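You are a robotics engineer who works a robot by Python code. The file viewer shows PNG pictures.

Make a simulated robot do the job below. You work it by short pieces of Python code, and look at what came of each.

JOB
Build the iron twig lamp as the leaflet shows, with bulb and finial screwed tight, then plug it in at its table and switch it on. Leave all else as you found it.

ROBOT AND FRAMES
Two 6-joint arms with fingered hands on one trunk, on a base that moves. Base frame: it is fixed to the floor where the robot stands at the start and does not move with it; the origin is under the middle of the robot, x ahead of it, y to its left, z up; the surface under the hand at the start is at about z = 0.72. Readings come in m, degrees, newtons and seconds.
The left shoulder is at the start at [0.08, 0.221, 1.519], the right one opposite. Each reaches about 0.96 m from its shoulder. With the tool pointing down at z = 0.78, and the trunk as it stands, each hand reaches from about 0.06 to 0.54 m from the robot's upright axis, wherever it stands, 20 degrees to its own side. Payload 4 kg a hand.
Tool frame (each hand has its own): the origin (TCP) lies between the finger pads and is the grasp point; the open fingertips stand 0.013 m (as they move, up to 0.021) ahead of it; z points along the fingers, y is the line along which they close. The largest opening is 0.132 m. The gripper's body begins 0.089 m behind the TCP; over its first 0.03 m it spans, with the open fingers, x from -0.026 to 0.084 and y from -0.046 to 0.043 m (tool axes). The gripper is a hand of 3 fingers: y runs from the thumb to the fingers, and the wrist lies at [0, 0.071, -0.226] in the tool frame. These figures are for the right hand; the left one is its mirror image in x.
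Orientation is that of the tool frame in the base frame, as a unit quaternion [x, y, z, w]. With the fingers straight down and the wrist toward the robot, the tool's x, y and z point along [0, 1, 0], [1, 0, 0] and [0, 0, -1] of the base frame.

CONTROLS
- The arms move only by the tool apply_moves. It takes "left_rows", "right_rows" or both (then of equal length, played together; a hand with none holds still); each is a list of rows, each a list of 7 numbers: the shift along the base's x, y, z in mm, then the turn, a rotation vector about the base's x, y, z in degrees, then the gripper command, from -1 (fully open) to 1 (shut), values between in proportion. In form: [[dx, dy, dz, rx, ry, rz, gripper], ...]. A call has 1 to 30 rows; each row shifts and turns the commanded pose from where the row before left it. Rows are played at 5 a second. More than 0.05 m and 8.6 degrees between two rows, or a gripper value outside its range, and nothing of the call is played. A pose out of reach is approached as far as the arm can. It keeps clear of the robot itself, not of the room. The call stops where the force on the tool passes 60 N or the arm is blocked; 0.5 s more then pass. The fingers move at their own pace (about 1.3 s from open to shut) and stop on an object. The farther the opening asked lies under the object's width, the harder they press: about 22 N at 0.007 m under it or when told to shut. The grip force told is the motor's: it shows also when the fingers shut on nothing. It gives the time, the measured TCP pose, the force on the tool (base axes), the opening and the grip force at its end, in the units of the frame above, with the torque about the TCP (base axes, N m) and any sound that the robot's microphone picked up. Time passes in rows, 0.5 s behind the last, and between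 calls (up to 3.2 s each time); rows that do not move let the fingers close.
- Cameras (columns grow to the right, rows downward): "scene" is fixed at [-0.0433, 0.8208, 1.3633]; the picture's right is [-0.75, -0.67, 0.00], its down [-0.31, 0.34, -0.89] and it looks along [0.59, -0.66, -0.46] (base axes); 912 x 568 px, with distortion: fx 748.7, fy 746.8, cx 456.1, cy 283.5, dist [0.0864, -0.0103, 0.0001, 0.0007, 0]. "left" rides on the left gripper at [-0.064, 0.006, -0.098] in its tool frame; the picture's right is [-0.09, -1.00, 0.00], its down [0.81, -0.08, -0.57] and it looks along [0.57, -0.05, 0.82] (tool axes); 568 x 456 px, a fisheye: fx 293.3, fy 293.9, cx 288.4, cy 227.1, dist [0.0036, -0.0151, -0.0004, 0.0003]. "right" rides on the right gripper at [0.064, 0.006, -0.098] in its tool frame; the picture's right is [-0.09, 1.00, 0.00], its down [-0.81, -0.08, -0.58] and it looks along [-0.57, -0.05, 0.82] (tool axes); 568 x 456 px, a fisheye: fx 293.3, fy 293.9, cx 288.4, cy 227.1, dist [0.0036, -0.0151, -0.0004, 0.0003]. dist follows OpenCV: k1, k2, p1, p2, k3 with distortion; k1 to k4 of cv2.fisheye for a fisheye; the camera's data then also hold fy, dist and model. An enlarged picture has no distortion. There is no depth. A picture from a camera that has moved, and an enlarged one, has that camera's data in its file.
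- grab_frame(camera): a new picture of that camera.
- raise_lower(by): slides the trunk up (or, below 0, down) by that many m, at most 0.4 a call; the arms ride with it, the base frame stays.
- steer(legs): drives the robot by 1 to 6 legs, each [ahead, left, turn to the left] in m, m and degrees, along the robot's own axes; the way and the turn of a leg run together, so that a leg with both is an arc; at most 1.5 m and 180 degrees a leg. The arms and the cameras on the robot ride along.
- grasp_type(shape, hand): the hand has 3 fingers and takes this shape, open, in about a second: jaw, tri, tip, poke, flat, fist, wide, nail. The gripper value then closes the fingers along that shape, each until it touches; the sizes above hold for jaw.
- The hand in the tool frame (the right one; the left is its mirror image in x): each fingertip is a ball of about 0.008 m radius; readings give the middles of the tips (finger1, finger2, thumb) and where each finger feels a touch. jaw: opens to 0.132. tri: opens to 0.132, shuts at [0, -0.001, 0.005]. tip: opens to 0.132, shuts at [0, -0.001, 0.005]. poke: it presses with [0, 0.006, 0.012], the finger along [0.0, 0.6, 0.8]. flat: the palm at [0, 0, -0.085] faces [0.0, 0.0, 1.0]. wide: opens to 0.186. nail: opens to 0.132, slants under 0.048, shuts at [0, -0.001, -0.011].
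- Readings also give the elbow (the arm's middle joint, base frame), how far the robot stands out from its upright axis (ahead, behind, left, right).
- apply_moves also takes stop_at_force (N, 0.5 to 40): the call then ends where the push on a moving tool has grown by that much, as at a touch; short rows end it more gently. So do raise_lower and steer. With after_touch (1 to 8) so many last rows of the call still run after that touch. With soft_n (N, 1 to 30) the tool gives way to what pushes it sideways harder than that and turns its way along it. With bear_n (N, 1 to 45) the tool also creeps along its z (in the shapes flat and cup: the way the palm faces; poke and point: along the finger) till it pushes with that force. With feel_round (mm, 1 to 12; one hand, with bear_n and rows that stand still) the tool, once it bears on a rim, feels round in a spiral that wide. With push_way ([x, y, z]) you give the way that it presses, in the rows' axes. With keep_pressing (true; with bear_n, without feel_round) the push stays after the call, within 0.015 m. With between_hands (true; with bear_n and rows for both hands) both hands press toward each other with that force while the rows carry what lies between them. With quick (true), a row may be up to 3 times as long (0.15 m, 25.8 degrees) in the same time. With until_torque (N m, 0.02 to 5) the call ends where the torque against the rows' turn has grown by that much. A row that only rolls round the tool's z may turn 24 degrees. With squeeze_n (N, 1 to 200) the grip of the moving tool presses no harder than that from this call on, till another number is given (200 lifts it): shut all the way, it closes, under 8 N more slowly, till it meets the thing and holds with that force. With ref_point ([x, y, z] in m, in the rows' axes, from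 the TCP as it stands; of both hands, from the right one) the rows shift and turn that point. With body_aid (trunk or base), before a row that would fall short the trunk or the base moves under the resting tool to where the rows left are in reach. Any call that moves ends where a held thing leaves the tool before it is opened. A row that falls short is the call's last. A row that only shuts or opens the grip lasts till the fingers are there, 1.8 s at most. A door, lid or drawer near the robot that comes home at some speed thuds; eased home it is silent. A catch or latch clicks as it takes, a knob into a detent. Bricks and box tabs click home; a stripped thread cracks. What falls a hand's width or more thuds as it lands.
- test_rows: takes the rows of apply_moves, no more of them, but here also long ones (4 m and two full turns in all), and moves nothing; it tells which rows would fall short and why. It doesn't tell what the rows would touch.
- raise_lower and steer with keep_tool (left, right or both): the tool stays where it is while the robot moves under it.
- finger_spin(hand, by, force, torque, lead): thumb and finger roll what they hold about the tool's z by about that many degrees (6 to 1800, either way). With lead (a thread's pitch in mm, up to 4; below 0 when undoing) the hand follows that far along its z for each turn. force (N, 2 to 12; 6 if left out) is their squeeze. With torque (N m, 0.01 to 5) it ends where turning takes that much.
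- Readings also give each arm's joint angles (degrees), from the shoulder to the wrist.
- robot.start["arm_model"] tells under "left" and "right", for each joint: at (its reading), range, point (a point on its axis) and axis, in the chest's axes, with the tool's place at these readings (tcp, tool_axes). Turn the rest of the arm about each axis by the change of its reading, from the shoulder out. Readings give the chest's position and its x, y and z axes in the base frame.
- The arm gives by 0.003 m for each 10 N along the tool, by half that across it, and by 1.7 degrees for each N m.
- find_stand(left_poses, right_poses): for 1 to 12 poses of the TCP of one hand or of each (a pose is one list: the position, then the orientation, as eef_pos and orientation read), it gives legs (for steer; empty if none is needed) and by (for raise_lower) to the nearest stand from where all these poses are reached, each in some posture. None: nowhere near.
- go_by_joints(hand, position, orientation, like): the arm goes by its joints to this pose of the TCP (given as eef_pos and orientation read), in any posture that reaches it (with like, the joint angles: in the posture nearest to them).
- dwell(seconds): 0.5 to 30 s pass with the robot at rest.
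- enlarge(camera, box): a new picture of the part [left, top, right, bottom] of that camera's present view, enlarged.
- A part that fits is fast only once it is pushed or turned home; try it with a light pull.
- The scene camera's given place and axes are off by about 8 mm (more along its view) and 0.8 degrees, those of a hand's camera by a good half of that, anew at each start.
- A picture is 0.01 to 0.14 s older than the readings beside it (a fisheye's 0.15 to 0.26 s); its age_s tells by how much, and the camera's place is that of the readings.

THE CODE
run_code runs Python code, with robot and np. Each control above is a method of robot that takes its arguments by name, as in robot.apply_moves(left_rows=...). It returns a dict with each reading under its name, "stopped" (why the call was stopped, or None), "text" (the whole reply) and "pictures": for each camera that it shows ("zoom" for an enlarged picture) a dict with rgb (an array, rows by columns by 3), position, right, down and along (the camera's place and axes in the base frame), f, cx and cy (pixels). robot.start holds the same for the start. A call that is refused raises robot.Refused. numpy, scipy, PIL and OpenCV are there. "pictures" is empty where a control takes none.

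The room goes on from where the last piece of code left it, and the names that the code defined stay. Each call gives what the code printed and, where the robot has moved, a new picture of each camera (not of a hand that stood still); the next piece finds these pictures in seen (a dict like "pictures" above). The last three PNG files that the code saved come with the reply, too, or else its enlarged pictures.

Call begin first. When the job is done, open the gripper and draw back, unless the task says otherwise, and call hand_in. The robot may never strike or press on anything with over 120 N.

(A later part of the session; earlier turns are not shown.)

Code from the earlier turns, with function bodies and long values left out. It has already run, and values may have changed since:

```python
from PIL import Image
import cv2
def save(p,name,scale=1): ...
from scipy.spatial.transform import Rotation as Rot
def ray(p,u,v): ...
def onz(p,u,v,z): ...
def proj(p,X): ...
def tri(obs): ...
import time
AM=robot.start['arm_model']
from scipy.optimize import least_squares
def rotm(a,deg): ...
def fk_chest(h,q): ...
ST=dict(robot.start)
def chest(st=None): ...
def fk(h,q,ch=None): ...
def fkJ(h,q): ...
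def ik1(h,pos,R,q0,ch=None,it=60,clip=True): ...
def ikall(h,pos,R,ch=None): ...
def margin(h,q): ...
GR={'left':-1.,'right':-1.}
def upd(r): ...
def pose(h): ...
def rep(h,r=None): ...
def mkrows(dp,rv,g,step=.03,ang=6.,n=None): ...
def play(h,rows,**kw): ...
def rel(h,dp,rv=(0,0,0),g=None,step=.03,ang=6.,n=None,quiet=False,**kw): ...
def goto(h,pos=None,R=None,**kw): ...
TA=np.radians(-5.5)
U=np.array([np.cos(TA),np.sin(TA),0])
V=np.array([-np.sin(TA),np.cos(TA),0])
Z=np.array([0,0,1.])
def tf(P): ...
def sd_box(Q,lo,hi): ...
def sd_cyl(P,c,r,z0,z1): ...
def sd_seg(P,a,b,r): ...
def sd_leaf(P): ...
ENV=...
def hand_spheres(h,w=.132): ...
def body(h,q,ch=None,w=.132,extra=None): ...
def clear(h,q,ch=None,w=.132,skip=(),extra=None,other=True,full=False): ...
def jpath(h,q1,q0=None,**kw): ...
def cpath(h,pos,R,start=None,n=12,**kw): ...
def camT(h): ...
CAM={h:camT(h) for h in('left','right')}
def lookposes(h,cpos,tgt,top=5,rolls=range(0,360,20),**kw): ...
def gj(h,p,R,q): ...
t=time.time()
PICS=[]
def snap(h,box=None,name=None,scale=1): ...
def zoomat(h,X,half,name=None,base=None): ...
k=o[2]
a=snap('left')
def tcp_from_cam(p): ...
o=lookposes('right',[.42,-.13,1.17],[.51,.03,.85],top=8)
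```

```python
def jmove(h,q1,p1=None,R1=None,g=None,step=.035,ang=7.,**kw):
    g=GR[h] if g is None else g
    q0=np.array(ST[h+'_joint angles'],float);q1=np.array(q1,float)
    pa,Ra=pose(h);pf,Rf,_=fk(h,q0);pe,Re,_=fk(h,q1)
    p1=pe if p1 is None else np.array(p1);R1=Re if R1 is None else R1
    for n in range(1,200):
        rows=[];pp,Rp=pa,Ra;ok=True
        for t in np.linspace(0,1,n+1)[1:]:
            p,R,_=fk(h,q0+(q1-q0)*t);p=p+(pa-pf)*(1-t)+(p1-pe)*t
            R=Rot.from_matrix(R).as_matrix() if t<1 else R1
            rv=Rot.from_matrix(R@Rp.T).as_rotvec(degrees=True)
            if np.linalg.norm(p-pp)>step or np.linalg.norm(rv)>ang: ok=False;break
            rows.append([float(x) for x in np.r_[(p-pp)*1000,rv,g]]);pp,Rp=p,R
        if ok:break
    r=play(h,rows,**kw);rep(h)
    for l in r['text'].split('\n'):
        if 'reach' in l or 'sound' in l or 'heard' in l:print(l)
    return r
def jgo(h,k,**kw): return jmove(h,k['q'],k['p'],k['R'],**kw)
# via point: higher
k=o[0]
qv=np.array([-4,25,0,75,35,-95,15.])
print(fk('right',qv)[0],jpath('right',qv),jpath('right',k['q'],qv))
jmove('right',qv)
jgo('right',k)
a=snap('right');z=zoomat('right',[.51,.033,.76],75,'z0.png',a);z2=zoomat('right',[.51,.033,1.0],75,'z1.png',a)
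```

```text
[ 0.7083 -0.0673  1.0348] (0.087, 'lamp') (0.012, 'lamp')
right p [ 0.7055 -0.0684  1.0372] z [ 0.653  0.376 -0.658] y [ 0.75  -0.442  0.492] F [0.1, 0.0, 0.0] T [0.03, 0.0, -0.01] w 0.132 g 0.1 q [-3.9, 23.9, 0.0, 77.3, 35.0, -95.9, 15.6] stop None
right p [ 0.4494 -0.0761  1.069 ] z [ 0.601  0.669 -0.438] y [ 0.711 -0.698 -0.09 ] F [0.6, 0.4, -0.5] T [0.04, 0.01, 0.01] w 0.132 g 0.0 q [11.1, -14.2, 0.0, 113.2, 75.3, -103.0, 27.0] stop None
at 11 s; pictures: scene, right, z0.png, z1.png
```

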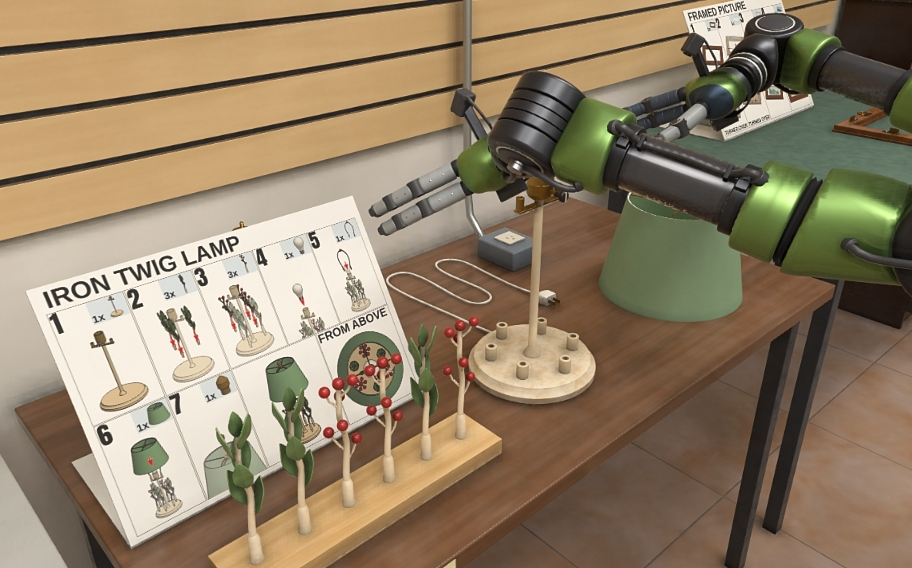

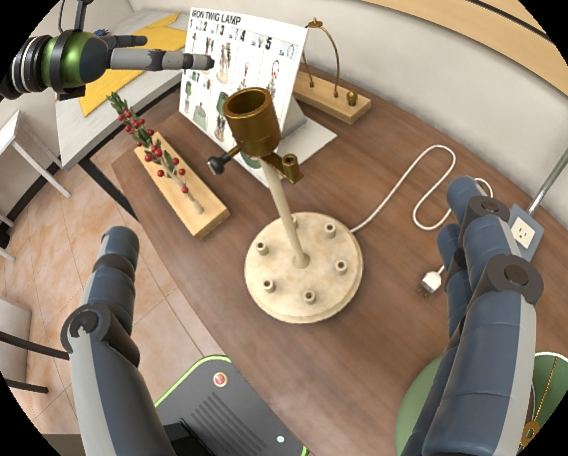

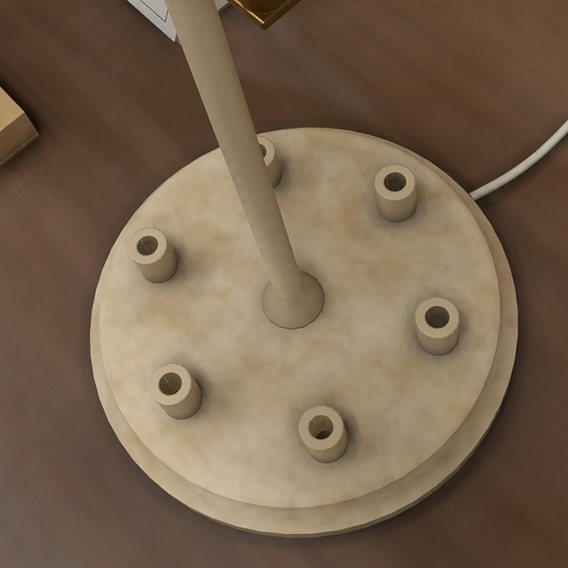

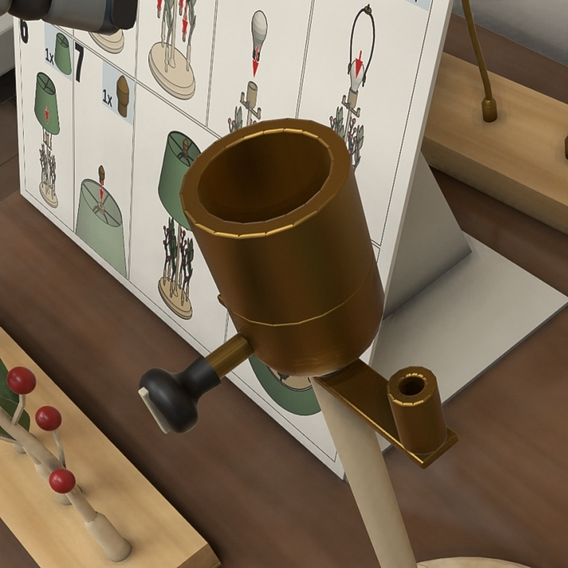

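```python
LB=np.array([.51,.033,.76])
cands=[([.36,-.05,1.0],LB),([.50,-.17,1.0],LB),([.64,-.12,1.05],LB),([.33,-.12,.92],LB)]
VO=[]
for c,t_ in cands:
    print(c);VO.append(lookposes('right',c,t_,top=5,rolls=range(0,360,30)))
print(onz(PICS[-3],215,357,.3),onz(PICS[-3],215,357,.25))
```

```text
[0.36, -0.05, 1.0]
330 [ 0.419 -0.014  0.905] [ -4. -15.   0.  89.  60. -79. -15.] (0.03, 'lamp') 36 42 (0.03, 'lamp')
0 [ 0.421 -0.014  0.906] [-13. -21.   0.  88.  84. -55.  -7.] (0.067, 'lamp') 45 48 (0.046, 'lamp')
30 [ 0.422 -0.015  0.906] [-34. -24.   0.  87. 135. -23. -26.] (0.05, 'lamp') 29 80 (0.024, 'lamp')
210 [ 0.418 -0.019  0.903] [ -31.    3.    0.   92.  -21. -104.  -73.] (0.028, 'lamp') 11 100 (-0.032, 'lamp')
180 [ 0.419 -0.02   0.903] [-41.   2.   0.  91. -40. -97. -87.] (0.02, 'lamp') 18 115 (-0.032, 'lamp')
[0.5, -0.17, 1.0]
60 [ 0.505 -0.092  0.912] [ 14.   3.   0.  64.  85. -98.  18.] (0.019, 'shade') 17 49 (0.019, 'shade')
120 [ 0.507 -0.094  0.911] [ -3. -14.   0.  94.  76. -41.  81.] (0.029, 'lamp') 52 62 (-0.001, 'lamp')
150 [ 0.507 -0.095  0.91 ] [-12. -11.   0.  99.  22. -33. 154.] (0.057, 'lamp') 18 127 (0.023, 'shade')
240 [ 0.502 -0.096  0.908] [ -11.   20.    0.   68.   -8.  -91. -125.] (0.031, 'lamp') 24 152 (-0.026, 'lamp')
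210 [ 0.504 -0.097  0.908] [ -15.    9.    0.   85.  -11.  -76. -142.] (0.058, 'lamp') 30 169 (-0.023, 'lamp')
[0.64, -0.12, 1.05]
120 [ 0.599 -0.067  0.954] [  2.  17.   0.  69.  70. -87.  69.] (0.031, 'lamp') 28 44 (-0.003, 'lamp')
150 [ 0.6   -0.068  0.953] [ -5.  12.   0.  82.  51. -69. 104.] (0.057, 'lamp') 46 77 (0.001, 'lamp')
180 [ 0.6   -0.069  0.952] [-12.  16.   0.  82.  23. -64. 143.] (0.065, 'lamp') 29 116 (0.017, 'lamp')
240 [ 0.597 -0.072  0.952] [ -18.   42.    0.   40.  -14.  -78. -158.] (0.034, 'lamp') 14 185 (-0.039, 'lamp')
120 [ 0.599 -0.067  0.954] [   2.   16.    0.   69. -110.   87. -111.] (0.031, 'lamp') 28 190 (0.031, 'lamp')
[0.33, -0.12, 0.92]
30 [ 0.405 -0.056  0.857] [ -5.  -9.   0.  45. 124. -80. -44.] (0.082, 'lamp') 35 71 (0.03, 'shade')
0 [ 0.404 -0.055  0.856] [ 10.  -5.   0.  45.  88. -88. -54.] (0.04, 'shade') 27 81 (-0.005, 'shade')
270 [ 0.402 -0.056  0.853] [  1.  -6.   0.  81.  25. -83. -76.] (0.038, 'shade') 32 103 (0.025, 'lamp')
240 [ 0.402 -0.057  0.852] [-10.  -9.   0.  91.   5. -77. -80.] (0.063, 'shade') 38 107 (0.007, 'lamp')
210 [ 0.403 -0.059  0.851] [-23. -13.   0.  97. -18. -69. -81.] (0.081, 'shade') 46 108 (-0.001, 'lamp')
[0.1881 0.1765 0.3   ] [0.1748 0.1941 0.25  ]
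at 11 s; pictures: none, as the robot has not moved
```

```python
rng=np.random.default_rng(0)
def edge_ok(h,a,b,mc,**kw):
    n=int(np.abs(b-a).max()/3)+2
    for t in np.linspace(0,1,n)[1:]:
        q=a+(b-a)*t
        if abs(q[5])<8 or clear(h,q,**kw)[0]<mc: return False
    return True
def plan(h,q1,mc=.03,tries=3000,**kw):
    q0=np.array(ST[h+'_joint angles'],float);q1=np.array(q1,float)
    mc=min(mc,clear(h,q0,**kw)[0]-.002,clear(h,q1,**kw)[0]-.002)
    if edge_ok(h,q0,q1,mc,**kw):return [q1],mc
    rg=np.array(AM[h]['range']);lo=rg[:,0]+4;hi=rg[:,1]-4;lo[2]=hi[2]=0;best=None
    for i in range(tries):
        s=8+30*i/tries
        v=np.clip(q0+(q1-q0)*rng.uniform(.1,.9)+rng.normal(0,s,7)*np.array([.8,.8,0,1,1,1,1]),lo,hi)
        if clear(h,v,**kw)[0]<mc+.005:continue
        if edge_ok(h,v,q0,mc,**kw) and edge_ok(h,v,q1,mc,**kw):return [v,q1],mc
    return None,mc
def pgo(h,k,mc=.03,g=None,**kw):
    path,mc=plan(h,k['q'],mc,**kw)
    if path is None: raise Exception('no path')
    print('path',len(path),'mc',round(mc,3))
    for v in path[:-1]:
        r=jmove(h,v,g=g)
        if r['stopped']:raise Exception(r['stopped'])
    r=jgo(h,k,g=g)
    if r['stopped']:raise Exception(r['stopped'])
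    return r
CAL=[PICS[-2]]
for k in [VO[0][1],VO[3][3],VO[0][0],VO[1][2],VO[2][2]]:
    pgo('right',k);robot.dwell(seconds=.5)
    a=snap('right');CAL.append(zoomat('right',LB,110,None,a))
def mosaic(ps,name,cols=3,size=568):
    ims=[cv2.resize(p['rgb'] if isinstance(p,dict) else p,(size,size)) for p in ps]
    while len(ims)%cols:ims.append(np.zeros_like(ims[0]))
    Image.fromarray(np.vstack([np.hstack(ims[i:i+cols]) for i in range(0,len(ims),cols)])).save(name)
mosaic(CAL,'m.png')
```

```text
path 1 mc 0.03
right p [ 0.4218 -0.0154  0.906 ] z [ 0.825  0.456 -0.334] y [ 0.508 -0.858  0.084] F [0.3, 0.2, -0.3] T [0.03, -0.02, -0.02] w 0.132 g 0.0 q [-12.3, -21.8, 0.0, 88.4, 83.8, -55.1, -7.3] stop None
path 2 mc 0.03
right p [0.3106 0.0049 0.8446] z [ 0.301  0.869 -0.392] y [0.629 0.128 0.767] F [0.0, 0.0, -0.5] T [-0.01, -0.03, -0.01] w 0.132 g 0.0 q [-10.7, -19.9, 0.0, 87.5, 38.6, -75.8, -51.9] stop None
right p [ 0.4026 -0.0574  0.8515] z [ 0.065  0.717 -0.694] y [-0.041  0.697  0.716] F [-0.8, 0.2, -0.4] T [-0.01, 0.06, 0.02] w 0.132 g 0.1 q [-9.4, -9.8, 0.0, 91.8, 5.2, -76.7, -80.6] stop None
path 2 mc 0.029
right p [ 0.3461 -0.0097  0.8095] z [ 0.429  0.748 -0.506] y [ 0.766 -0.005  0.642] F [0.5, 0.3, -0.8] T [0.0, 0.01, 0.01] w 0.132 g 0.0 q [-10.8, -16.2, 0.0, 81.1, 38.6, -72.9, -35.6] stop None
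right p [ 0.4206 -0.0133  0.9041] z [ 0.627  0.682 -0.375] y [ 0.776 -0.511  0.369] F [0.5, 0.3, 0.4] T [0.0, 0.02, -0.02] w 0.132 g 0.1 q [-3.9, -15.8, 0.0, 89.5, 59.9, -79.2, -15.4] stop None
path 2 mc 0.029
right p [ 0.4013 -0.0996  0.8618] z [ 0.252  0.01  -0.968] y [-0.511 -0.848 -0.142] F [0.4, 0.2, -0.4] T [-0.01, -0.05, -0.02] w 0.132 g 0.0 q [-14.5, -20.9, 0.0, 102.9, 36.2, -43.2, 113.9] stop None
right p [ 0.5066 -0.0959  0.9084] z [ 0.294  0.14  -0.946] y [-0.849 -0.417 -0.326] F [-0.4, 0.7, 0.9] T [-0.01, -0.04, 0.0] w 0.132 g 0.1 q [-12.0, -11.1, 0.0, 99.9, 22.5, -32.5, 153.2] stop None
path 1 mc 0.03
right p [ 0.599  -0.0697  0.9495] z [ 0.011 -0.009 -1.   ] y [-0.702 -0.713 -0.002] F [-0.5, -0.7, 0.1] T [0.0, -0.05, -0.01] w 0.132 g 0.1 q [-12.5, 14.8, 0.0, 83.4, 22.1, -64.3, 143.1] stop None
at 33 s; pictures: scene, right, m.png
```

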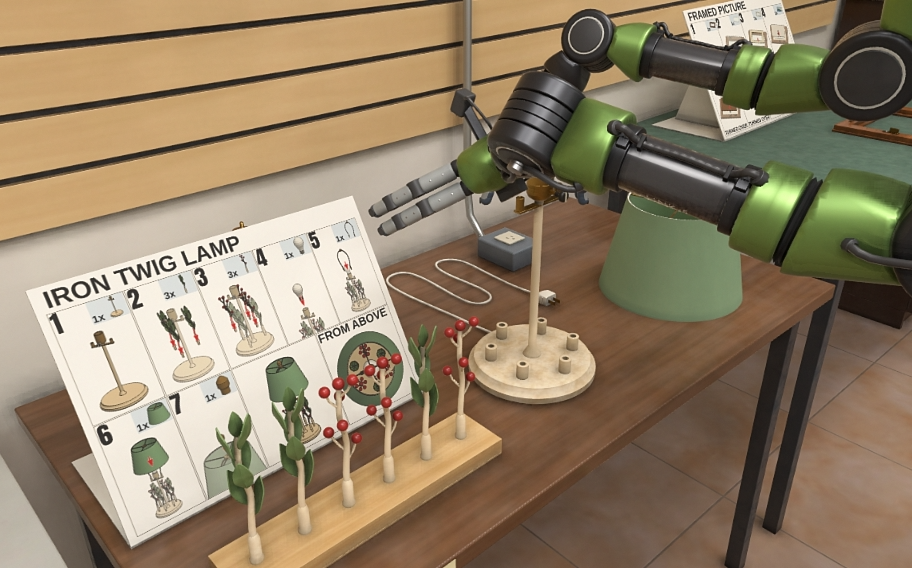

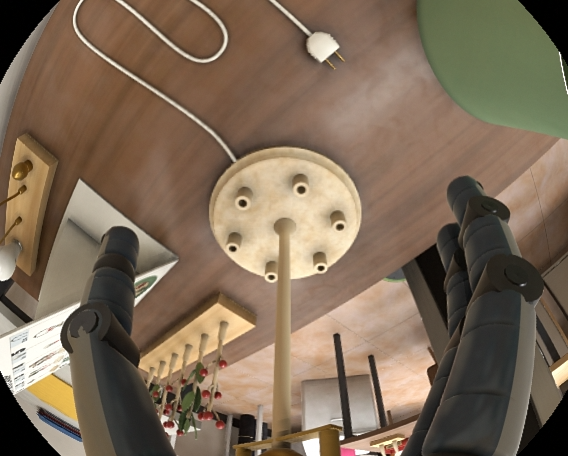

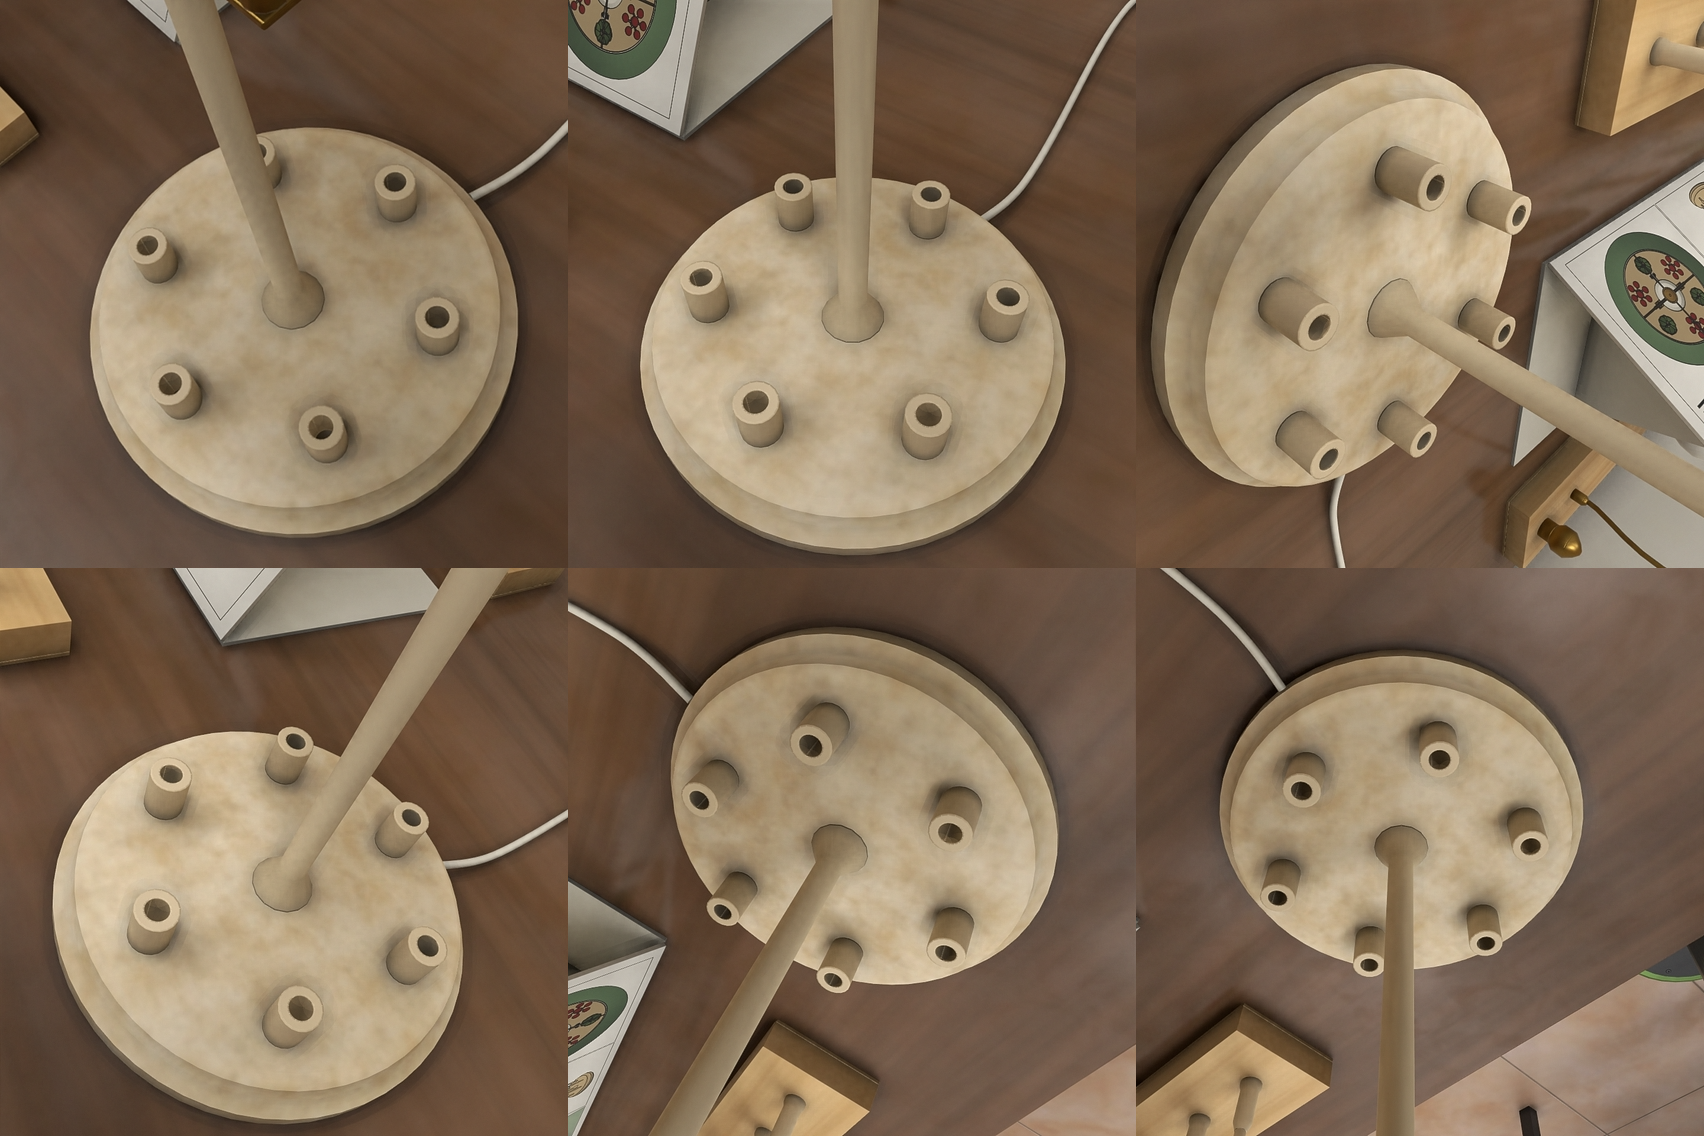

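```python
from scipy.ndimage import map_coordinates,gaussian_filter
from scipy.optimize import minimize
def gray(p):
    if 'g' not in p:p['g']=gaussian_filter(p['rgb'].astype(float).mean(2),.6)
    return p['g']
def samp(p,X):
    uv=proj(p,X);return map_coordinates(gray(p),[uv[:,1],uv[:,0]],order=1,mode='nearest')
TH=np.linspace(0,2*np.pi,48,endpoint=False);CIR=np.stack([np.cos(TH),np.sin(TH),0*TH],1)
def holefit(p,X,r=.0038,search=.004,d=.0005,sign=1):
    X=np.array(X,float)
    def sc(c,rr):
        c=X+np.r_[c,0];a=samp(p,c+CIR*(rr+d));b=samp(p,c+CIR*(rr-d));e=sign*(a-b)/(a+b+10)
        return np.mean(np.tanh(e*6))+.5*np.mean(e)
    g=np.arange(-search,search+1e-9,.0005)
    b=max(((sc([x,y],r),x,y) for x in g for y in g))
    m=minimize(lambda v:-sc(v[:2]*1e-3,v[2]*1e-3),[b[1]*1e3,b[2]*1e3,r*1e3],method='Nelder-Mead',options=dict(xatol=.01,fatol=1e-4,initial_simplex=np.array([b[1]*1e3,b[2]*1e3,r*1e3])+np.vstack([np.zeros(3),np.eye(3)*.3])))
    c=X+np.r_[m.x[:2]*1e-3,0];return proj(p,c)[0],-m.fun,m.x[2],c
man={0:{0:(395,181),2:(147,245),3:(171,384),4:(321,426),5:(437,316)},
1:{0:(362,194),1:(225,186),2:(134,277),3:(188,401),4:(360,413),5:(440,296)},
2:{0:(287,439),1:(368,330),2:(383,214),3:(299,187),4:(183,327),5:(192,459)},
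3:{0:(411,250),1:(295,173),2:(171,206),3:(156,342),4:(300,440),5:(427,376)},
4:{0:(132,232),1:(155,342),2:(265,410),3:(377,383),4:(382,264),5:(243,177)},
5:{0:(165,222),1:(141,329),2:(233,397),3:(350,375),4:(394,277),5:(303,191)}}
SK=[]
for j in range(6):
    X,e=tri([(CAL[i],*man[i][j]) for i in man if j in man[i]]);SK.append(X);print(j,X,e)
OBS=[]
for i in man:
    for j,uv in man[i].items():
        u,s,r,c=holefit(CAL[i],onz(CAL[i],*uv,SK[j][2]),search=.001);OBS.append((CAL[i],'s%d'%j,u));print(i,j,(u-uv).round(1),round(s,2),round(r,2),end=' | ')
    print()
```

```text
0 [0.5749 0.0231 0.7733] [6.3, 9.1, 9.7, 7.6, 9.8, 11.9]
1 [0.5508 0.0831 0.7726] [10.2, 9.4, 8.9, 8.3, 10.2]
2 [0.4854 0.0868 0.7744] [6.8, 9.0, 9.5, 7.7, 9.2, 12.3]
3 [0.4481 0.0348 0.7752] [6.7, 8.3, 9.7, 7.5, 9.2, 11.7]
4 [ 0.4739 -0.0225  0.7747] [5.8, 8.1, 9.9, 7.1, 9.1, 10.8]
5 [ 0.5373 -0.0286  0.7738] [5.8, 8.5, 9.9, 6.7, 9.4, 11.0]
0 0 [-0.5  0.4] 1.18 4.58 | 0 2 [-0.1  0.1] 1.13 4.57 | 0 3 [-1.1 -0.7] 1.16 4.62 | 0 4 [-0.6  0.8] 1.09 4.66 | 0 5 [1.1 3.3] 0.74 3.74 | 
1 0 [ 0.7 -0.2] 1.15 4.44 | 1 1 [-0.3  0. ] 1.16 4.44 | 1 2 [-1.4 -0.1] 1.12 4.51 | 1 3 [-0.7  0.7] 1.14 4.53 | 1 4 [0.3 1.1] 1.1 4.55 | 1 5 [-0.4  0.2] 1.17 4.51 | 
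2 0 [0.6 1.3] 1.02 4.57 | 2 1 [-0.1  2.8] 1.05 4.53 | 2 2 [-0.4  1.2] 1.06 4.52 | 2 3 [-0.   0.4] 1.12 4.57 | 2 4 [ 0.  -0.1] 1.07 4.62 | 2 5 [ 0.2 -0. ] 1.1 4.56 | 
3 0 [ 0.1 -0.7] 1.15 4.46 | 3 1 [0.3 0. ] 1.16 4.49 | 3 2 [-0.2 -0.4] 1.12 4.51 | 3 3 [ 0.6 -0.4] 1.14 4.57 | 3 4 [ 0.5 -0.2] 1.11 4.58 | 3 5 [0.4 1.4] 1.17 4.54 | 
4 0 [-1.2 -0.1] 1.18 4.68 | 4 1 [-0.8  1.5] 1.18 4.64 | 4 2 [-0.5  1.6] 1.15 4.62 | 4 3 [0.3 2. ] 1.19 4.67 | 4 4 [ 0.4 -2.3] 0.78 3.56 | 4 5 [-0.9  0.5] 1.19 4.75 | 
5 0 [0.  0.5] 1.23 4.67 | 5 1 [0.  0.7] 1.23 4.63 | 5 2 [ 1.6 -0.3] 0.98 4.03 | 5 3 [-0.6  0. ] 1.22 4.54 | 5 4 [0.2 1.1] 1.19 4.66 | 5 5 [ 0.5 -2.7] 0.94 3.55 |
at 33 s; pictures: none, as the robot has not moved
```

```python
OBS=[]
for i in man:
    for j,uv in man[i].items():
        u,s,r,c=holefit(CAL[i],onz(CAL[i],*uv,SK[j][2]),r=.0045,search=.0005)
        if abs(r-4.55)<.25:OBS.append((CAL[i],'s%d'%j,u))
        else:print('skip',i,j,r)
MOUNT={'left':np.zeros(6),'right':np.zeros(6),'scene':np.zeros(6)}
def cor(p,m=None,n=None):
    m=MOUNT[p['cam']] if m is None else m
    Rc=np.stack([p['right'],p['down'],p['along']],1).astype(float)
    u_,_,vt=np.linalg.svd(Rc);Rc=u_@vt
    pos=np.array(p['position'])+Rc@m[:3];R2=Rc@Rot.from_rotvec(m[3:]).as_matrix()
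    if n is not None: pos=pos+n[:3];R2=Rot.from_rotvec(n[3:]).as_matrix()@R2
    q=dict(p);q.update(position=pos,right=R2[:,0],down=R2[:,1],along=R2[:,2]);return q
def pkey(p):return (p['cam'],)+tuple(np.round(p['position'],3))
def BA(obs,cams=('right',),sp=.0007,sr=.001,verbose=True,fixed={}):
    names=sorted({o[1] for o in obs}-set(fixed));keys=sorted({pkey(o[0]) for o in obs if o[0]['cam']!='scene'})
    X0=[tri([(cor(p),*u) for p,n,u in obs if n==nm])[0] for nm in names]
    x0=np.r_[np.concatenate([MOUNT[c] for c in cams]+[np.zeros(0)]),np.zeros(6*len(keys)),np.ravel(X0)]
    groups={}
    for p,n,u in obs:groups.setdefault(id(p),(p,[],[]));groups[id(p)][1].append(n);groups[id(p)][2].append(u)
    def unpack(x):
        M=dict(MOUNT);M.update({c:x[6*i:6*i+6] for i,c in enumerate(cams)});o=6*len(cams)
        N={k:x[o+6*i:o+6*i+6] for i,k in enumerate(keys)};o+=6*len(keys)
        X=dict(fixed);X.update({n:x[o+3*i:o+3*i+3] for i,n in enumerate(names)});return M,N,X
    def res(x,full=False):
        M,N,X=unpack(x);r=[]
        for p,ns,us in groups.values():
            q=cor(p,M[p['cam']],N.get(pkey(p)));r.append(((proj(q,[X[n] for n in ns])-np.array(us))/.6).ravel())
        if full:return r
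        for c in cams:r.append(M[c]/np.array([.01]*3+[.02]*3))
        for k in keys:r.append(N[k]/np.array([sp]*3+[sr]*3))
        return np.concatenate(r)
    s=least_squares(res,x0,x_scale=1e-3,loss='soft_l1',f_scale=2.);M,N,X=unpack(s.x)
    if verbose:
        sd=np.sqrt(np.diag(np.linalg.pinv(s.jac.T@s.jac)))
        for i,c in enumerate(cams):print(c,'mm',M[c][:3]*1e3,'deg',np.degrees(M[c][3:]),'sd',(sd[6*i:6*i+3]*1e3).round(2),np.degrees(sd[6*i+3:6*i+6]).round(2))
        print('px rms',[round(float(np.sqrt(np.mean(r**2))*.6),2) for r in res(s.x,True)])
        for k in keys:print(k[0],(N[k][:3]*1e3).round(2),np.degrees(N[k][3:]).round(2))
    return M,N,X
M,N,X=BA(OBS)
for k in X:print(k,X[k])
```

```text
right mm [ 1.1451 -8.942   9.6963] deg [0.2819 0.0783 0.0384] sd [1.04 0.86 2.65] [0.13 0.14 0.38]
px rms [0.17, 0.06, 0.07, 0.1, 0.05, 0.08]
right [ 0.01 -0.04  0.12] [-0.   -0.    0.01]
right [ 0.08  0.23 -0.56] [-0.    0.01  0.  ]
right [ 0.36 -0.23  0.46] [-0.   -0.02 -0.  ]
right [-0.37 -0.01  0.05] [ 0.    0.02 -0.02]
right [-0.3  -0.16 -0.04] [-0.    0.01  0.01]
right [ 0.21  0.22 -0.05] [ 0.01 -0.01  0.  ]
s0 [0.5818 0.0284 0.7661]
s1 [0.5556 0.0865 0.7662]
s2 [0.4921 0.0928 0.7662]
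s3 [0.455  0.041  0.7662]
s4 [ 0.4812 -0.0171  0.7661]
s5 [ 0.5447 -0.0234  0.7661]
at 33 s; pictures: none, as the robot has not moved
```

```python
MOUNT['right']=M['right'].copy()
def draw(p,items,name=None,scale=2):
    im=cv2.resize(p['rgb'],None,fx=scale,fy=scale,interpolation=cv2.INTER_CUBIC).copy()
    for q,P,col in items:
        uv=(proj(q,P)+.5)*scale-.5
        for u,v in uv:
            if np.isfinite(u) and abs(u)<1e4 and abs(v)<1e4:cv2.circle(im,(int(round(u*16)),int(round(v*16))),16,col,-1,cv2.LINE_AA,4)
    if name:Image.fromarray(im).save(name)
    return im
def sil(q,c,r):
    d=c-q['position'];L=np.linalg.norm(d);d=d/L;a=np.cross(d,[0.3,.2,1]);a/=np.linalg.norm(a);b=np.cross(d,a)
    return c-d*r*r/L+r*np.sqrt(1-(r/L)**2)*(np.cos(TH)[:,None]*a+np.sin(TH)[:,None]*b)
def tipsw(p,h):
    t,R=tcp_from_cam(p) if p['cam']==h else pose(h)
    return np.array(p['st'][h+'_fingertips'])@R.T+t
a=snap('right');T=tipsw(a,'right');ims=[]
for t_ in (T[2],T[0]):
    z=zoomat('right',t_,50,None,cor(a));it=[]
    for c in T:it+=[(z,sil(z,c,.008),(255,0,0)),(cor(z),sil(cor(z),c,.008),(0,255,0))]
    ims.append(draw(z,it,None,1))
mosaic(ims,'m.png',2)
print(ST['right_fingertips'])
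for p in CAL: print(tcp_from_cam(p)[0]-p['st']['right_eef_pos'],Rot.from_matrix(tcp_from_cam(p)[1]@Rot.from_quat(p['st']['right_orientation']).as_matrix().T).as_rotvec(degrees=True))
```

```text
[[0.0117, 0.0742, 0.0048], [-0.0118, 0.0743, 0.0048], [0.0004, -0.0748, 0.0039]]
[ 0.0018  0.0008 -0.0012] [-0.0891  0.1483  0.0901]
[-0.0002  0.0011 -0.0024] [0.099  0.1661 0.0791]
[ 0.0015 -0.0012 -0.0022] [-0.0078 -0.0004 -0.2052]
[-0.0005 -0.0002  0.0004] [ 0.1761  0.1172 -0.1005]
[ 0.0029  0.0001 -0.0009] [-0.0337 -0.1343 -0.1894]
[0.0024 0.0012 0.0003] [-0.0451 -0.0105 -0.1249]
at 33 s; pictures: m.png
```

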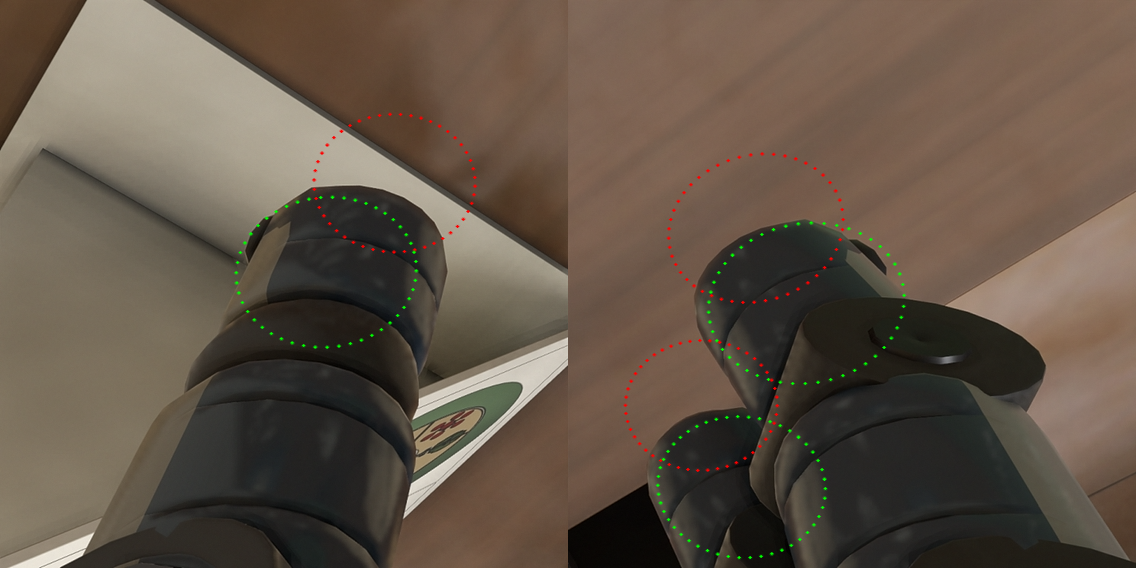

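```python
for sp,sr in((.0002,.0002),(.00003,.00005)):
    M,N,X=BA(OBS,sp=sp,sr=sr)
    print(X['s0'],X['s3'])
```

```text
right mm [ 1.6739 -9.4018  9.6161] deg [ 0.1952 -0.0011  0.3152] sd [0.5  0.49 1.73] [0.09 0.08 0.24]
px rms [0.27, 0.22, 0.14, 0.26, 0.13, 0.18]
right [ 0.07 -0.05  0.05] [-0. -0. -0.]
right [-0.2   0.12 -0.23] [0. 0. 0.]
right [ 0.38 -0.1   0.25] [-0.   -0.01 -0.  ]
right [-0.07 -0.03 -0.01] [-0.  0. -0.]
right [-0.3  -0.06 -0.06] [-0.  0.  0.]
right [0.15 0.13 0.  ] [ 0. -0. -0.]
[0.5817 0.0281 0.766 ] [0.455  0.0411 0.7664]
right mm [ 1.7849 -9.5997  9.175 ] deg [ 0.1674 -0.0237  0.349 ] sd [0.33 0.31 1.64] [0.06 0.06 0.2 ]
px rms [0.29, 0.82, 0.22, 0.77, 0.61, 0.48]
right [ 0.01 -0.01  0.  ] [-0. -0. -0.]
right [-0.03  0.01 -0.02] [0. 0. 0.]
right [ 0.03 -0.01  0.02] [-0. -0. -0.]
right [-0. -0.  0.] [-0.  0. -0.]
right [-0.03 -0.   -0.  ] [-0.  0.  0.]
right [0.01 0.01 0.  ] [ 0. -0. -0.]
[0.5818 0.0281 0.7659] [0.4549 0.0413 0.7663]
at 33 s; pictures: none, as the robot has not moved
```

```python
zt,zf=PICS[-2],PICS[-1]
TIPOBS={'right':[(zt,T[2],(352,275)),(zf,T[0],(220,302)),(zf,T[1],(163,480))],'left':[]}
def BA(obs,cams=('right',),sp=.0003,sr=.0004,verbose=True,fixed={}):
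    names=sorted({o[1] for o in obs}-set(fixed));keys=sorted({pkey(o[0]) for o in obs if o[0]['cam']!='scene'})
    X0=[tri([(cor(p),*u) for p,n,u in obs if n==nm])[0] for nm in names]
    x0=np.r_[np.concatenate([MOUNT[c] for c in cams]+[np.zeros(0)]),np.zeros(6*len(keys)),np.ravel(X0)]
    groups={}
    for p,n,u in obs:groups.setdefault(id(p),(p,[],[]));groups[id(p)][1].append(n);groups[id(p)][2].append(u)
    def unpack(x):
        M=dict(MOUNT);M.update({c:x[6*i:6*i+6] for i,c in enumerate(cams)});o=6*len(cams)
        N={k:x[o+6*i:o+6*i+6] for i,k in enumerate(keys)};o+=6*len(keys)
        X=dict(fixed);X.update({n:x[o+3*i:o+3*i+3] for i,n in enumerate(names)});return M,N,X
    def res(x,full=False):
        M,N,X=unpack(x);r=[]
        for p,ns,us in groups.values():
            q=cor(p,M[p['cam']],N.get(pkey(p)));r.append(((proj(q,[X[n] for n in ns])-np.array(us))/.4).ravel())
        for c in cams:
            for p,P,u in TIPOBS.get(c,[]):r.append((proj(cor(p,M[c]),P)[0]-u)/8)
        if full:return r
        for c in cams:r.append(M[c]/np.array([.01]*3+[.02]*3))
        for k in keys:r.append(N[k]/np.array([sp]*3+[sr]*3))
        return np.concatenate(r)
    s=least_squares(res,x0,x_scale=1e-3,loss='soft_l1',f_scale=2.);M,N,X=unpack(s.x)
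    if verbose:
        sd=np.sqrt(np.diag(np.linalg.pinv(s.jac.T@s.jac)))
        for i,c in enumerate(cams):print(c,'mm',M[c][:3]*1e3,'deg',np.degrees(M[c][3:]),'sd',(sd[6*i:6*i+3]*1e3).round(2),np.degrees(sd[6*i+3:6*i+6]).round(2))
        print('norm rms',[round(float(np.sqrt(np.mean(r**2))),2) for r in res(s.x,True)])
        print('pose noise mm',[(k[0][0],(N[k][:3]*1e3).round(1).tolist()) for k in keys])
    return M,N,X
M,N,X=BA(OBS);MOUNT['right']=M['right'].copy()
for k in X:print(k,X[k])
a=snap('right');zp=zoomat('right',[.617,-.157,.73],45,'z0.png',cor(a))
PR=dict(q=np.array([-25,-15,0,115,40,-60,60.]));PR['p'],PR['R'],_=fk('right',PR['q']);print(PR['p'],clear('right',PR['q']))
pgo('right',PR)
cands=[([.38,.12,1.0],LB),([.50,.20,1.08],LB),([.33,.10,.92],LB),([.55,.13,1.12],LB)]
VL=[]
for c,t_ in cands:
    print(c);VL.append(lookposes('left',c,t_,top=6,rolls=range(0,360,30)))
```

```text
right mm [ 1.3537 -9.0594  8.1858] deg [0.2608 0.0481 0.1677] sd [0.45 0.41 0.73] [0.07 0.07 0.19]
norm rms [0.62, 0.18, 0.23, 0.41, 0.15, 0.27, 1.29, 0.26, 0.48]
pose noise mm [('r', [0.1, 0.0, 0.0]), ('r', [0.0, 0.2, -0.5]), ('r', [0.4, -0.2, 0.3]), ('r', [-0.3, -0.0, 0.1]), ('r', [-0.4, -0.1, -0.1]), ('r', [0.1, 0.1, 0.0])]
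s0 [0.582  0.0281 0.7662]
s1 [0.5558 0.0865 0.7663]
s2 [0.4921 0.093  0.7664]
s3 [0.4547 0.041  0.7664]
s4 [ 0.4809 -0.0174  0.7663]
s5 [ 0.5446 -0.0238  0.7662]
[0.4762 0.0163 1.0206] (0.026, 'lamp')
path 2 mc 0.024
right p [ 0.0496 -0.1339  0.7527] z [-0.848 -0.018 -0.53 ] y [-0.129 -0.963  0.239] F [-0.4, -0.1, 1.3] T [0.0, 0.0, 0.02] w 0.132 g 0.1 q [-8.6, -17.0, 0.0, 64.3, 43.2, -88.0, 116.2] stop None
right p [0.4753 0.0143 1.0213] z [ 0.749  0.237 -0.618] y [ 0.407 -0.902  0.147] F [0.6, -0.3, 0.3] T [-0.02, 0.01, -0.03] w 0.132 g 0.2 q [-25.0, -15.5, 0.0, 115.8, 39.8, -60.4, 60.1] stop None
[0.38, 0.12, 1.0]
330 [0.437 0.083 0.903] [ -5. -24.   0.  89.  97. -50.   1.] (0.038, 'twigs') 42 53 (-0.031, 'lamp')
0 [0.436 0.081 0.903] [  8. -17.   0.  86.  73. -79.  -8.] (0.03, 'twigs') 36 63 (0.001, 'twigs')
30 [0.434 0.08  0.903] [ 10. -10.   0.  85.  54. -96. -22.] (0.021, 'lamp') 19 77 (0.021, 'lamp')
30 [0.434 0.08  0.903] [  10.  -10.    0.   85. -126.   96.  158.] (0.021, 'lamp') 14 174 (-0.032, 'lamp')
[0.5, 0.2, 1.08]
210 [0.506 0.149 0.974] [-11. -11.   0. 112.   8. -48. 156.] (0.025, 'twigs') 16 101 (0.022, 'twigs')
[0.33, 0.1, 0.92]
30 [0.416 0.065 0.847] [  7. -13.   0.  66.  74. -70. -49.] (0.053, 'twigs') 45 104 (-0.007, 'twigs')
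0 [0.417 0.067 0.848] [ -4. -14.   0.  57. 111. -62. -51.] (0.057, 'twigs') 52 105 (-0.018, 'lamp')
60 [0.414 0.064 0.846] [  6. -12.   0.  76.  48. -75. -51.] (0.04, 'lamp') 40 106 (0.015, 'twigs')
90 [0.413 0.065 0.844] [ -1. -11.   0.  85.  24. -78. -54.] (0.029, 'lamp') 37 109 (-0.001, 'lamp')
120 [0.412 0.066 0.842] [-12. -10.   0.  91.   1. -80. -57.] (0.022, 'arm') 35 112 (-0.024, 'lamp')
330 [0.418 0.069 0.848] [-31. -13.   0.  52. -13.  56. 117.] (0.055, 'lamp') 50 118 (-0.041, 'twigs')
[0.55, 0.13, 1.12]
at 42 s; pictures: scene, right, z0.png
```

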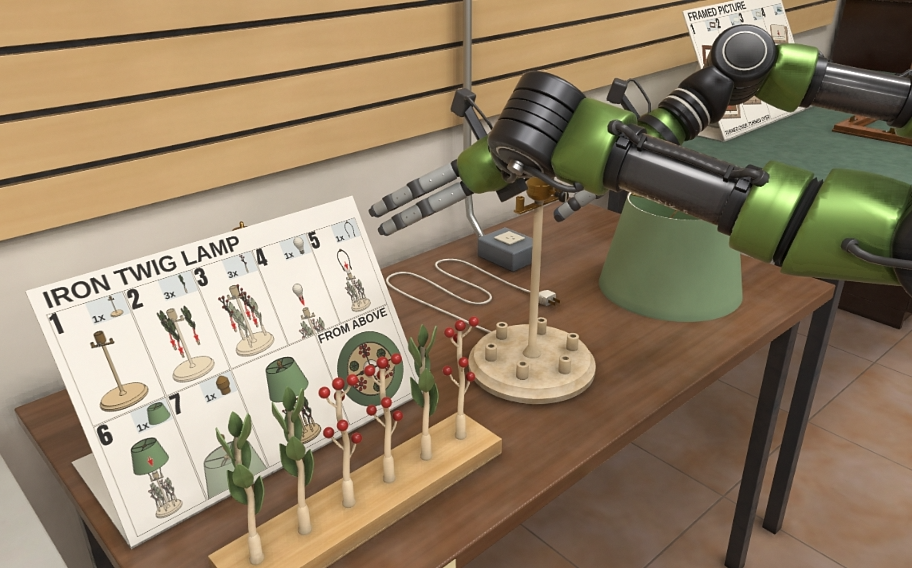

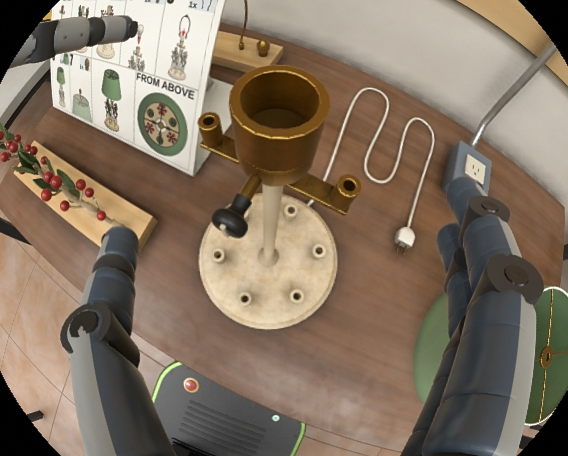

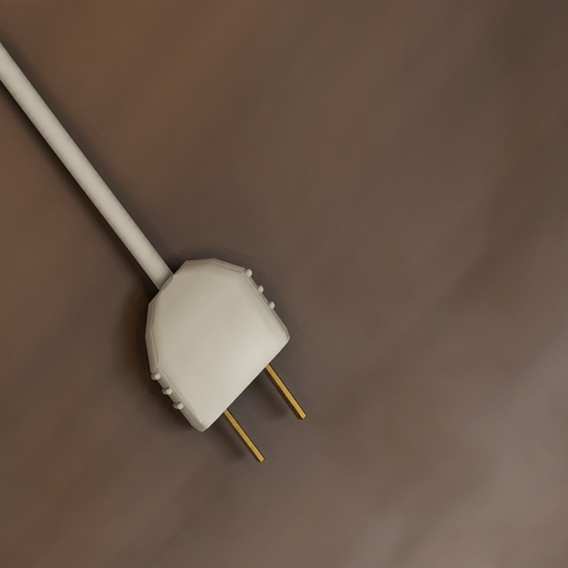

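```python
LC=np.mean([X['s%d'%j] for j in range(6)],0);SK=[X['s%d'%j] for j in range(6)];print(LC)
a=snap('right');H1=snap('right',[185,55,375,245],'z0.png');HB=snap('right',[185,170,355,340])
def sd_robot(P):
    c,C=chest();Q=(P-c)@C;return sd_box(Q,[-.2,-.11,-1.5],[.12,.11,-.12])
ENV['self']=sd_robot
ENV['lamp']=lambda P:np.min([sd_cyl(P,LC,.008,.72,1.),sd_cyl(P,LC,.022,.97,1.035),sd_seg(P,np.r_[LC[:2],.985]+V*.04,np.r_[LC[:2],.985]-V*.04,.014),sd_seg(P,np.r_[LC[:2],.99],np.r_[LC[:2],.99]-U*.04,.012),sd_cyl(P,LC,.093,.72,.748),sd_cyl(P,LC,.072,.72,.767)],0)
def plan(h,q1,mc=.03,tries=1500,**kw):
    q0=np.array(ST[h+'_joint angles'],float);q1=np.array(q1,float)
    mc=min(mc,clear(h,q0,**kw)[0]-.002,clear(h,q1,**kw)[0]-.002)
    if edge_ok(h,q0,q1,mc,**kw):return [q1],mc
    rg=np.array(AM[h]['range']);lo=rg[:,0]+4;hi=rg[:,1]-4;lo[2]=hi[2]=0;c=[]
    p0=fk(h,q0)[0];p1=fk(h,q1)[0]
    for i in range(tries):
        s=rng.uniform(5,35)
        v=np.clip(q0+(q1-q0)*rng.uniform(0,1)+rng.normal(0,s,7)*np.array([.7,.7,0,1,1,1,1]),lo,hi);p=fk(h,v)[0]
        c.append((np.linalg.norm(p-p0)+np.linalg.norm(p-p1)+.002*(np.abs(v-q0).max()+np.abs(v-q1).max()),v))
    c.sort(key=lambda x:x[0])
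    for _,v in c:
        if clear(h,v,**kw)[0]<mc+.005:continue
        if edge_ok(h,v,q0,mc,**kw) and edge_ok(h,v,q1,mc,**kw):return [v,q1],mc
    return None,mc
print(cpath('right',pose('right')[0]+[-.08,-.2,.03],pose('right')[1]))
```

```text
[0.5183 0.0346 0.7663]
{'ok': True, 'clear': (-0.036, 'self'), 'margin': np.float64(16.7), 'jump': 5, 'q': array([ 24.9, -28.6,   0. , 129.5,  56.1, -98.3,  27.9])}
at 42 s; pictures: z0.png
```

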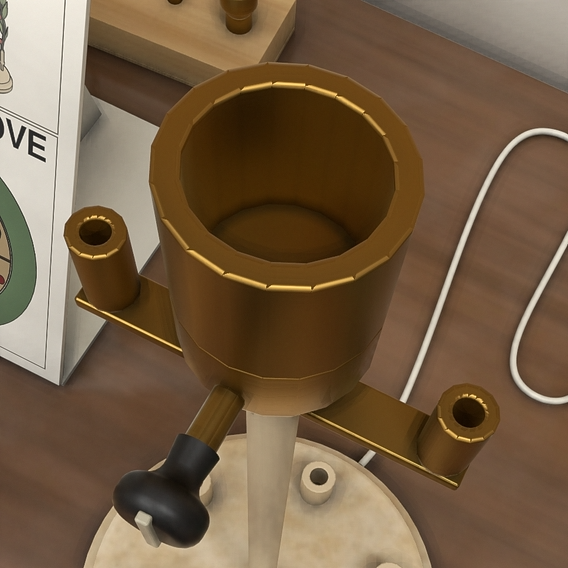

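```python
H0=PICS[CAL[0]['id']+1]
def T_(*obs): return tri([(cor(p),u,v) for p,u,v in obs])
print('sleeveR',T_((H0,412,385),(H1,468,410)))
print('socket',T_((H0,266,177),(H1,288,172)))
print('knob bar',T_((H0,156,411),(H1,148,532)))
print('sleeveL',onz(cor(H1),95,231,1.005))
q=np.array([-12,-8,0,112,42,-62,58.]);print(fk('right',q)[0],clear('right',q,full=True))
q=np.array([12,-5,0,112,42,-70,50.]);print(fk('right',q)[0],clear('right',q,full=True))
p1=pose('right')[0]+[-.03,-.03,.04];print(cpath('right',p1,pose('right')[1]))
PR=dict(q=q);PR['p'],PR['R'],_=fk('right',PR['q']);print(plan('right',q))
```

```text
sleeveR (array([ 0.5166, -0.0032,  1.0054]), [0.2, 0.2])
socket (array([0.5211, 0.0354, 1.0414]), [0.3, 0.3])
knob bar (array([0.4744, 0.0399, 1.0078]), [0.5, 0.5])
sleeveL [0.5247 0.0741 1.005 ]
[ 0.5642 -0.0589  1.054 ] {'lamp': 0.01, 'self': 0.029}
[ 0.6016 -0.258   1.071 ] {'self': 0.027}
{'ok': True, 'clear': (0.029, 'self'), 'margin': np.float64(21.2), 'jump': 1, 'q': array([-20.9, -20.4,   0. , 125.8,  40.7, -67. ,  60.6])}
([array([-22.1465, -15.0456,   0.    , 129.4196,  25.6957, -72.7709,  82.4071]), array([ 12.,  -5.,   0., 112.,  42., -70.,  50.])], 0.025)
at 42 s; pictures: none, as the robot has not moved
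```

```python
def sd_robot(P):
    c,C=chest();Q=(P-c)@C;return sd_box(Q,[-.2,-.07,-1.5],[.11,.07,-.25])
ENV['self']=sd_robot
pgo('right',PR)
CALL=[];HL=[];FL=[]
def lview(k):
    pgo('left',k);robot.dwell(seconds=.5);a=snap('left');FL.append(a);CALL.append(zoomat('left',LC,110,None,a))
    u=proj(a,[.52,.035,1.02])[0]
    if 40<u[0]<530 and 40<u[1]<416:HL.append(zoomat('left',[.52,.035,1.02],90,None,a))
o=lookposes('left',[.42,.15,1.18],[.52,.035,.86],top=3,rolls=range(0,360,30))
lview(o[0])
for k in (VL[1][0],VL[0][0],VL[0][2],VL[2][3],VL[2][1]):lview(k)
mosaic(CALL,'m.png');mosaic(HL,'m2.png',2)
```

```text
path 2 mc 0.03
right p [ 0.4707 -0.0457  1.0793] z [ 0.793  0.306 -0.527] y [ 0.455 -0.872  0.179] F [0.3, 0.6, 0.0] T [0.0, 0.06, 0.02] w 0.132 g 0.1 q [-10.5, -20.1, 0.0, 126.0, 49.2, -72.8, 45.1] stop None
right p [ 0.5987 -0.258   1.0718] z [ 0.833 -0.157 -0.531] y [-0.024 -0.968  0.249] F [-0.1, -0.4, 0.1] T [-0.01, 0.02, -0.02] w 0.132 g 0.1 q [11.9, -6.0, 0.0, 113.6, 41.8, -70.1, 50.2] stop None
300 [0.457 0.112 1.075] [ -3. -28.   0. 128.  60. -51.  68.] (0.058, 'lamp') 19 13 (0.035, 'lamp')
330 [0.457 0.11  1.075] [ 11. -21.   0. 121.  70. -86.  41.] (0.047, 'self') 26 24 (0.033, 'lamp')
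270 [0.457 0.114 1.074] [-22. -27.   0. 130.   4. -33. 140.] (0.056, 'lamp') 17 85 (0.038, 'lamp')
path 1 mc 0.03
left p [0.4583 0.1113 1.0748] z [ 0.777 -0.137 -0.615] y [-0.077  0.948 -0.309] F [0.1, 0.7, 0.5] T [-0.01, 0.02, -0.03] w 0.132 g 0.1 q [-3.3, -28.8, 0.0, 128.4, 60.5, -50.9, 67.8] stop None
path 2 mc 0.024
left p [0.4992 0.126  1.0398] z [ 0.497 -0.113 -0.86 ] y [-0.605  0.666 -0.437] F [0.4, 0.2, 0.3] T [0.0, 0.02, 0.0] w 0.132 g 0.1 q [-4.8, -17.6, 0.0, 122.8, 37.9, -46.8, 123.7] stop None
left p [0.5062 0.1471 0.9738] z [ 0.284  0.074 -0.956] y [-0.852  0.476 -0.216] F [0.2, 0.1, -1.2] T [0.01, 0.03, -0.03] w 0.132 g 0.0 q [-10.7, -11.5, 0.0, 112.9, 7.8, -48.2, 156.1] stop None
path 2 mc 0.026
left p [0.4385 0.1392 1.1991] z [ 0.984 -0.17  -0.049] y [0.155 0.696 0.701] F [0.8, -0.5, 0.4] T [0.02, -0.03, 0.0] w 0.132 g 0.0 q [2.2, -36.2, 0.0, 143.6, 42.6, -62.7, 6.9] stop None
left p [0.4402 0.0839 0.9045] z [ 0.875 -0.242 -0.419] y [ 0.178  0.966 -0.185] F [-0.7, 0.0, 0.1] T [0.0, 0.02, 0.0] w 0.132 g 0.1 q [-4.6, -24.4, 0.0, 89.9, 95.7, -49.7, 2.4] stop None
path 1 mc 0.03
left p [0.4334 0.0785 0.902 ] z [ 0.561 -0.715 -0.418] y [0.825 0.443 0.35 ] F [-0.9, 0.7, 0.2] T [0.02, 0.0, 0.0] w 0.132 g 0.0 q [10.2, -10.9, 0.0, 86.3, 53.8, -95.8, -21.6] stop None
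path 1 mc 0.03
left p [0.4118 0.065  0.8443] z [ 0.383 -0.763 -0.52 ] y [ 0.532 -0.278  0.8  ] F [-0.9, -0.3, -0.5] T [-0.01, 0.0, -0.01] w 0.132 g 0.0 q [-0.7, -11.5, 0.0, 86.2, 24.5, -78.5, -54.8] stop None
path 1 mc 0.03
left p [0.4176 0.0658 0.8463] z [ 0.932 -0.35  -0.092] y [0.358 0.929 0.096] F [-0.3, -0.2, 0.0] T [-0.03, 0.0, 0.02] w 0.132 g 0.1 q [-3.8, -14.6, 0.0, 58.4, 109.7, -62.0, -49.6] stop None
at 69 s; pictures: scene, right, left, m.png, m2.png
```

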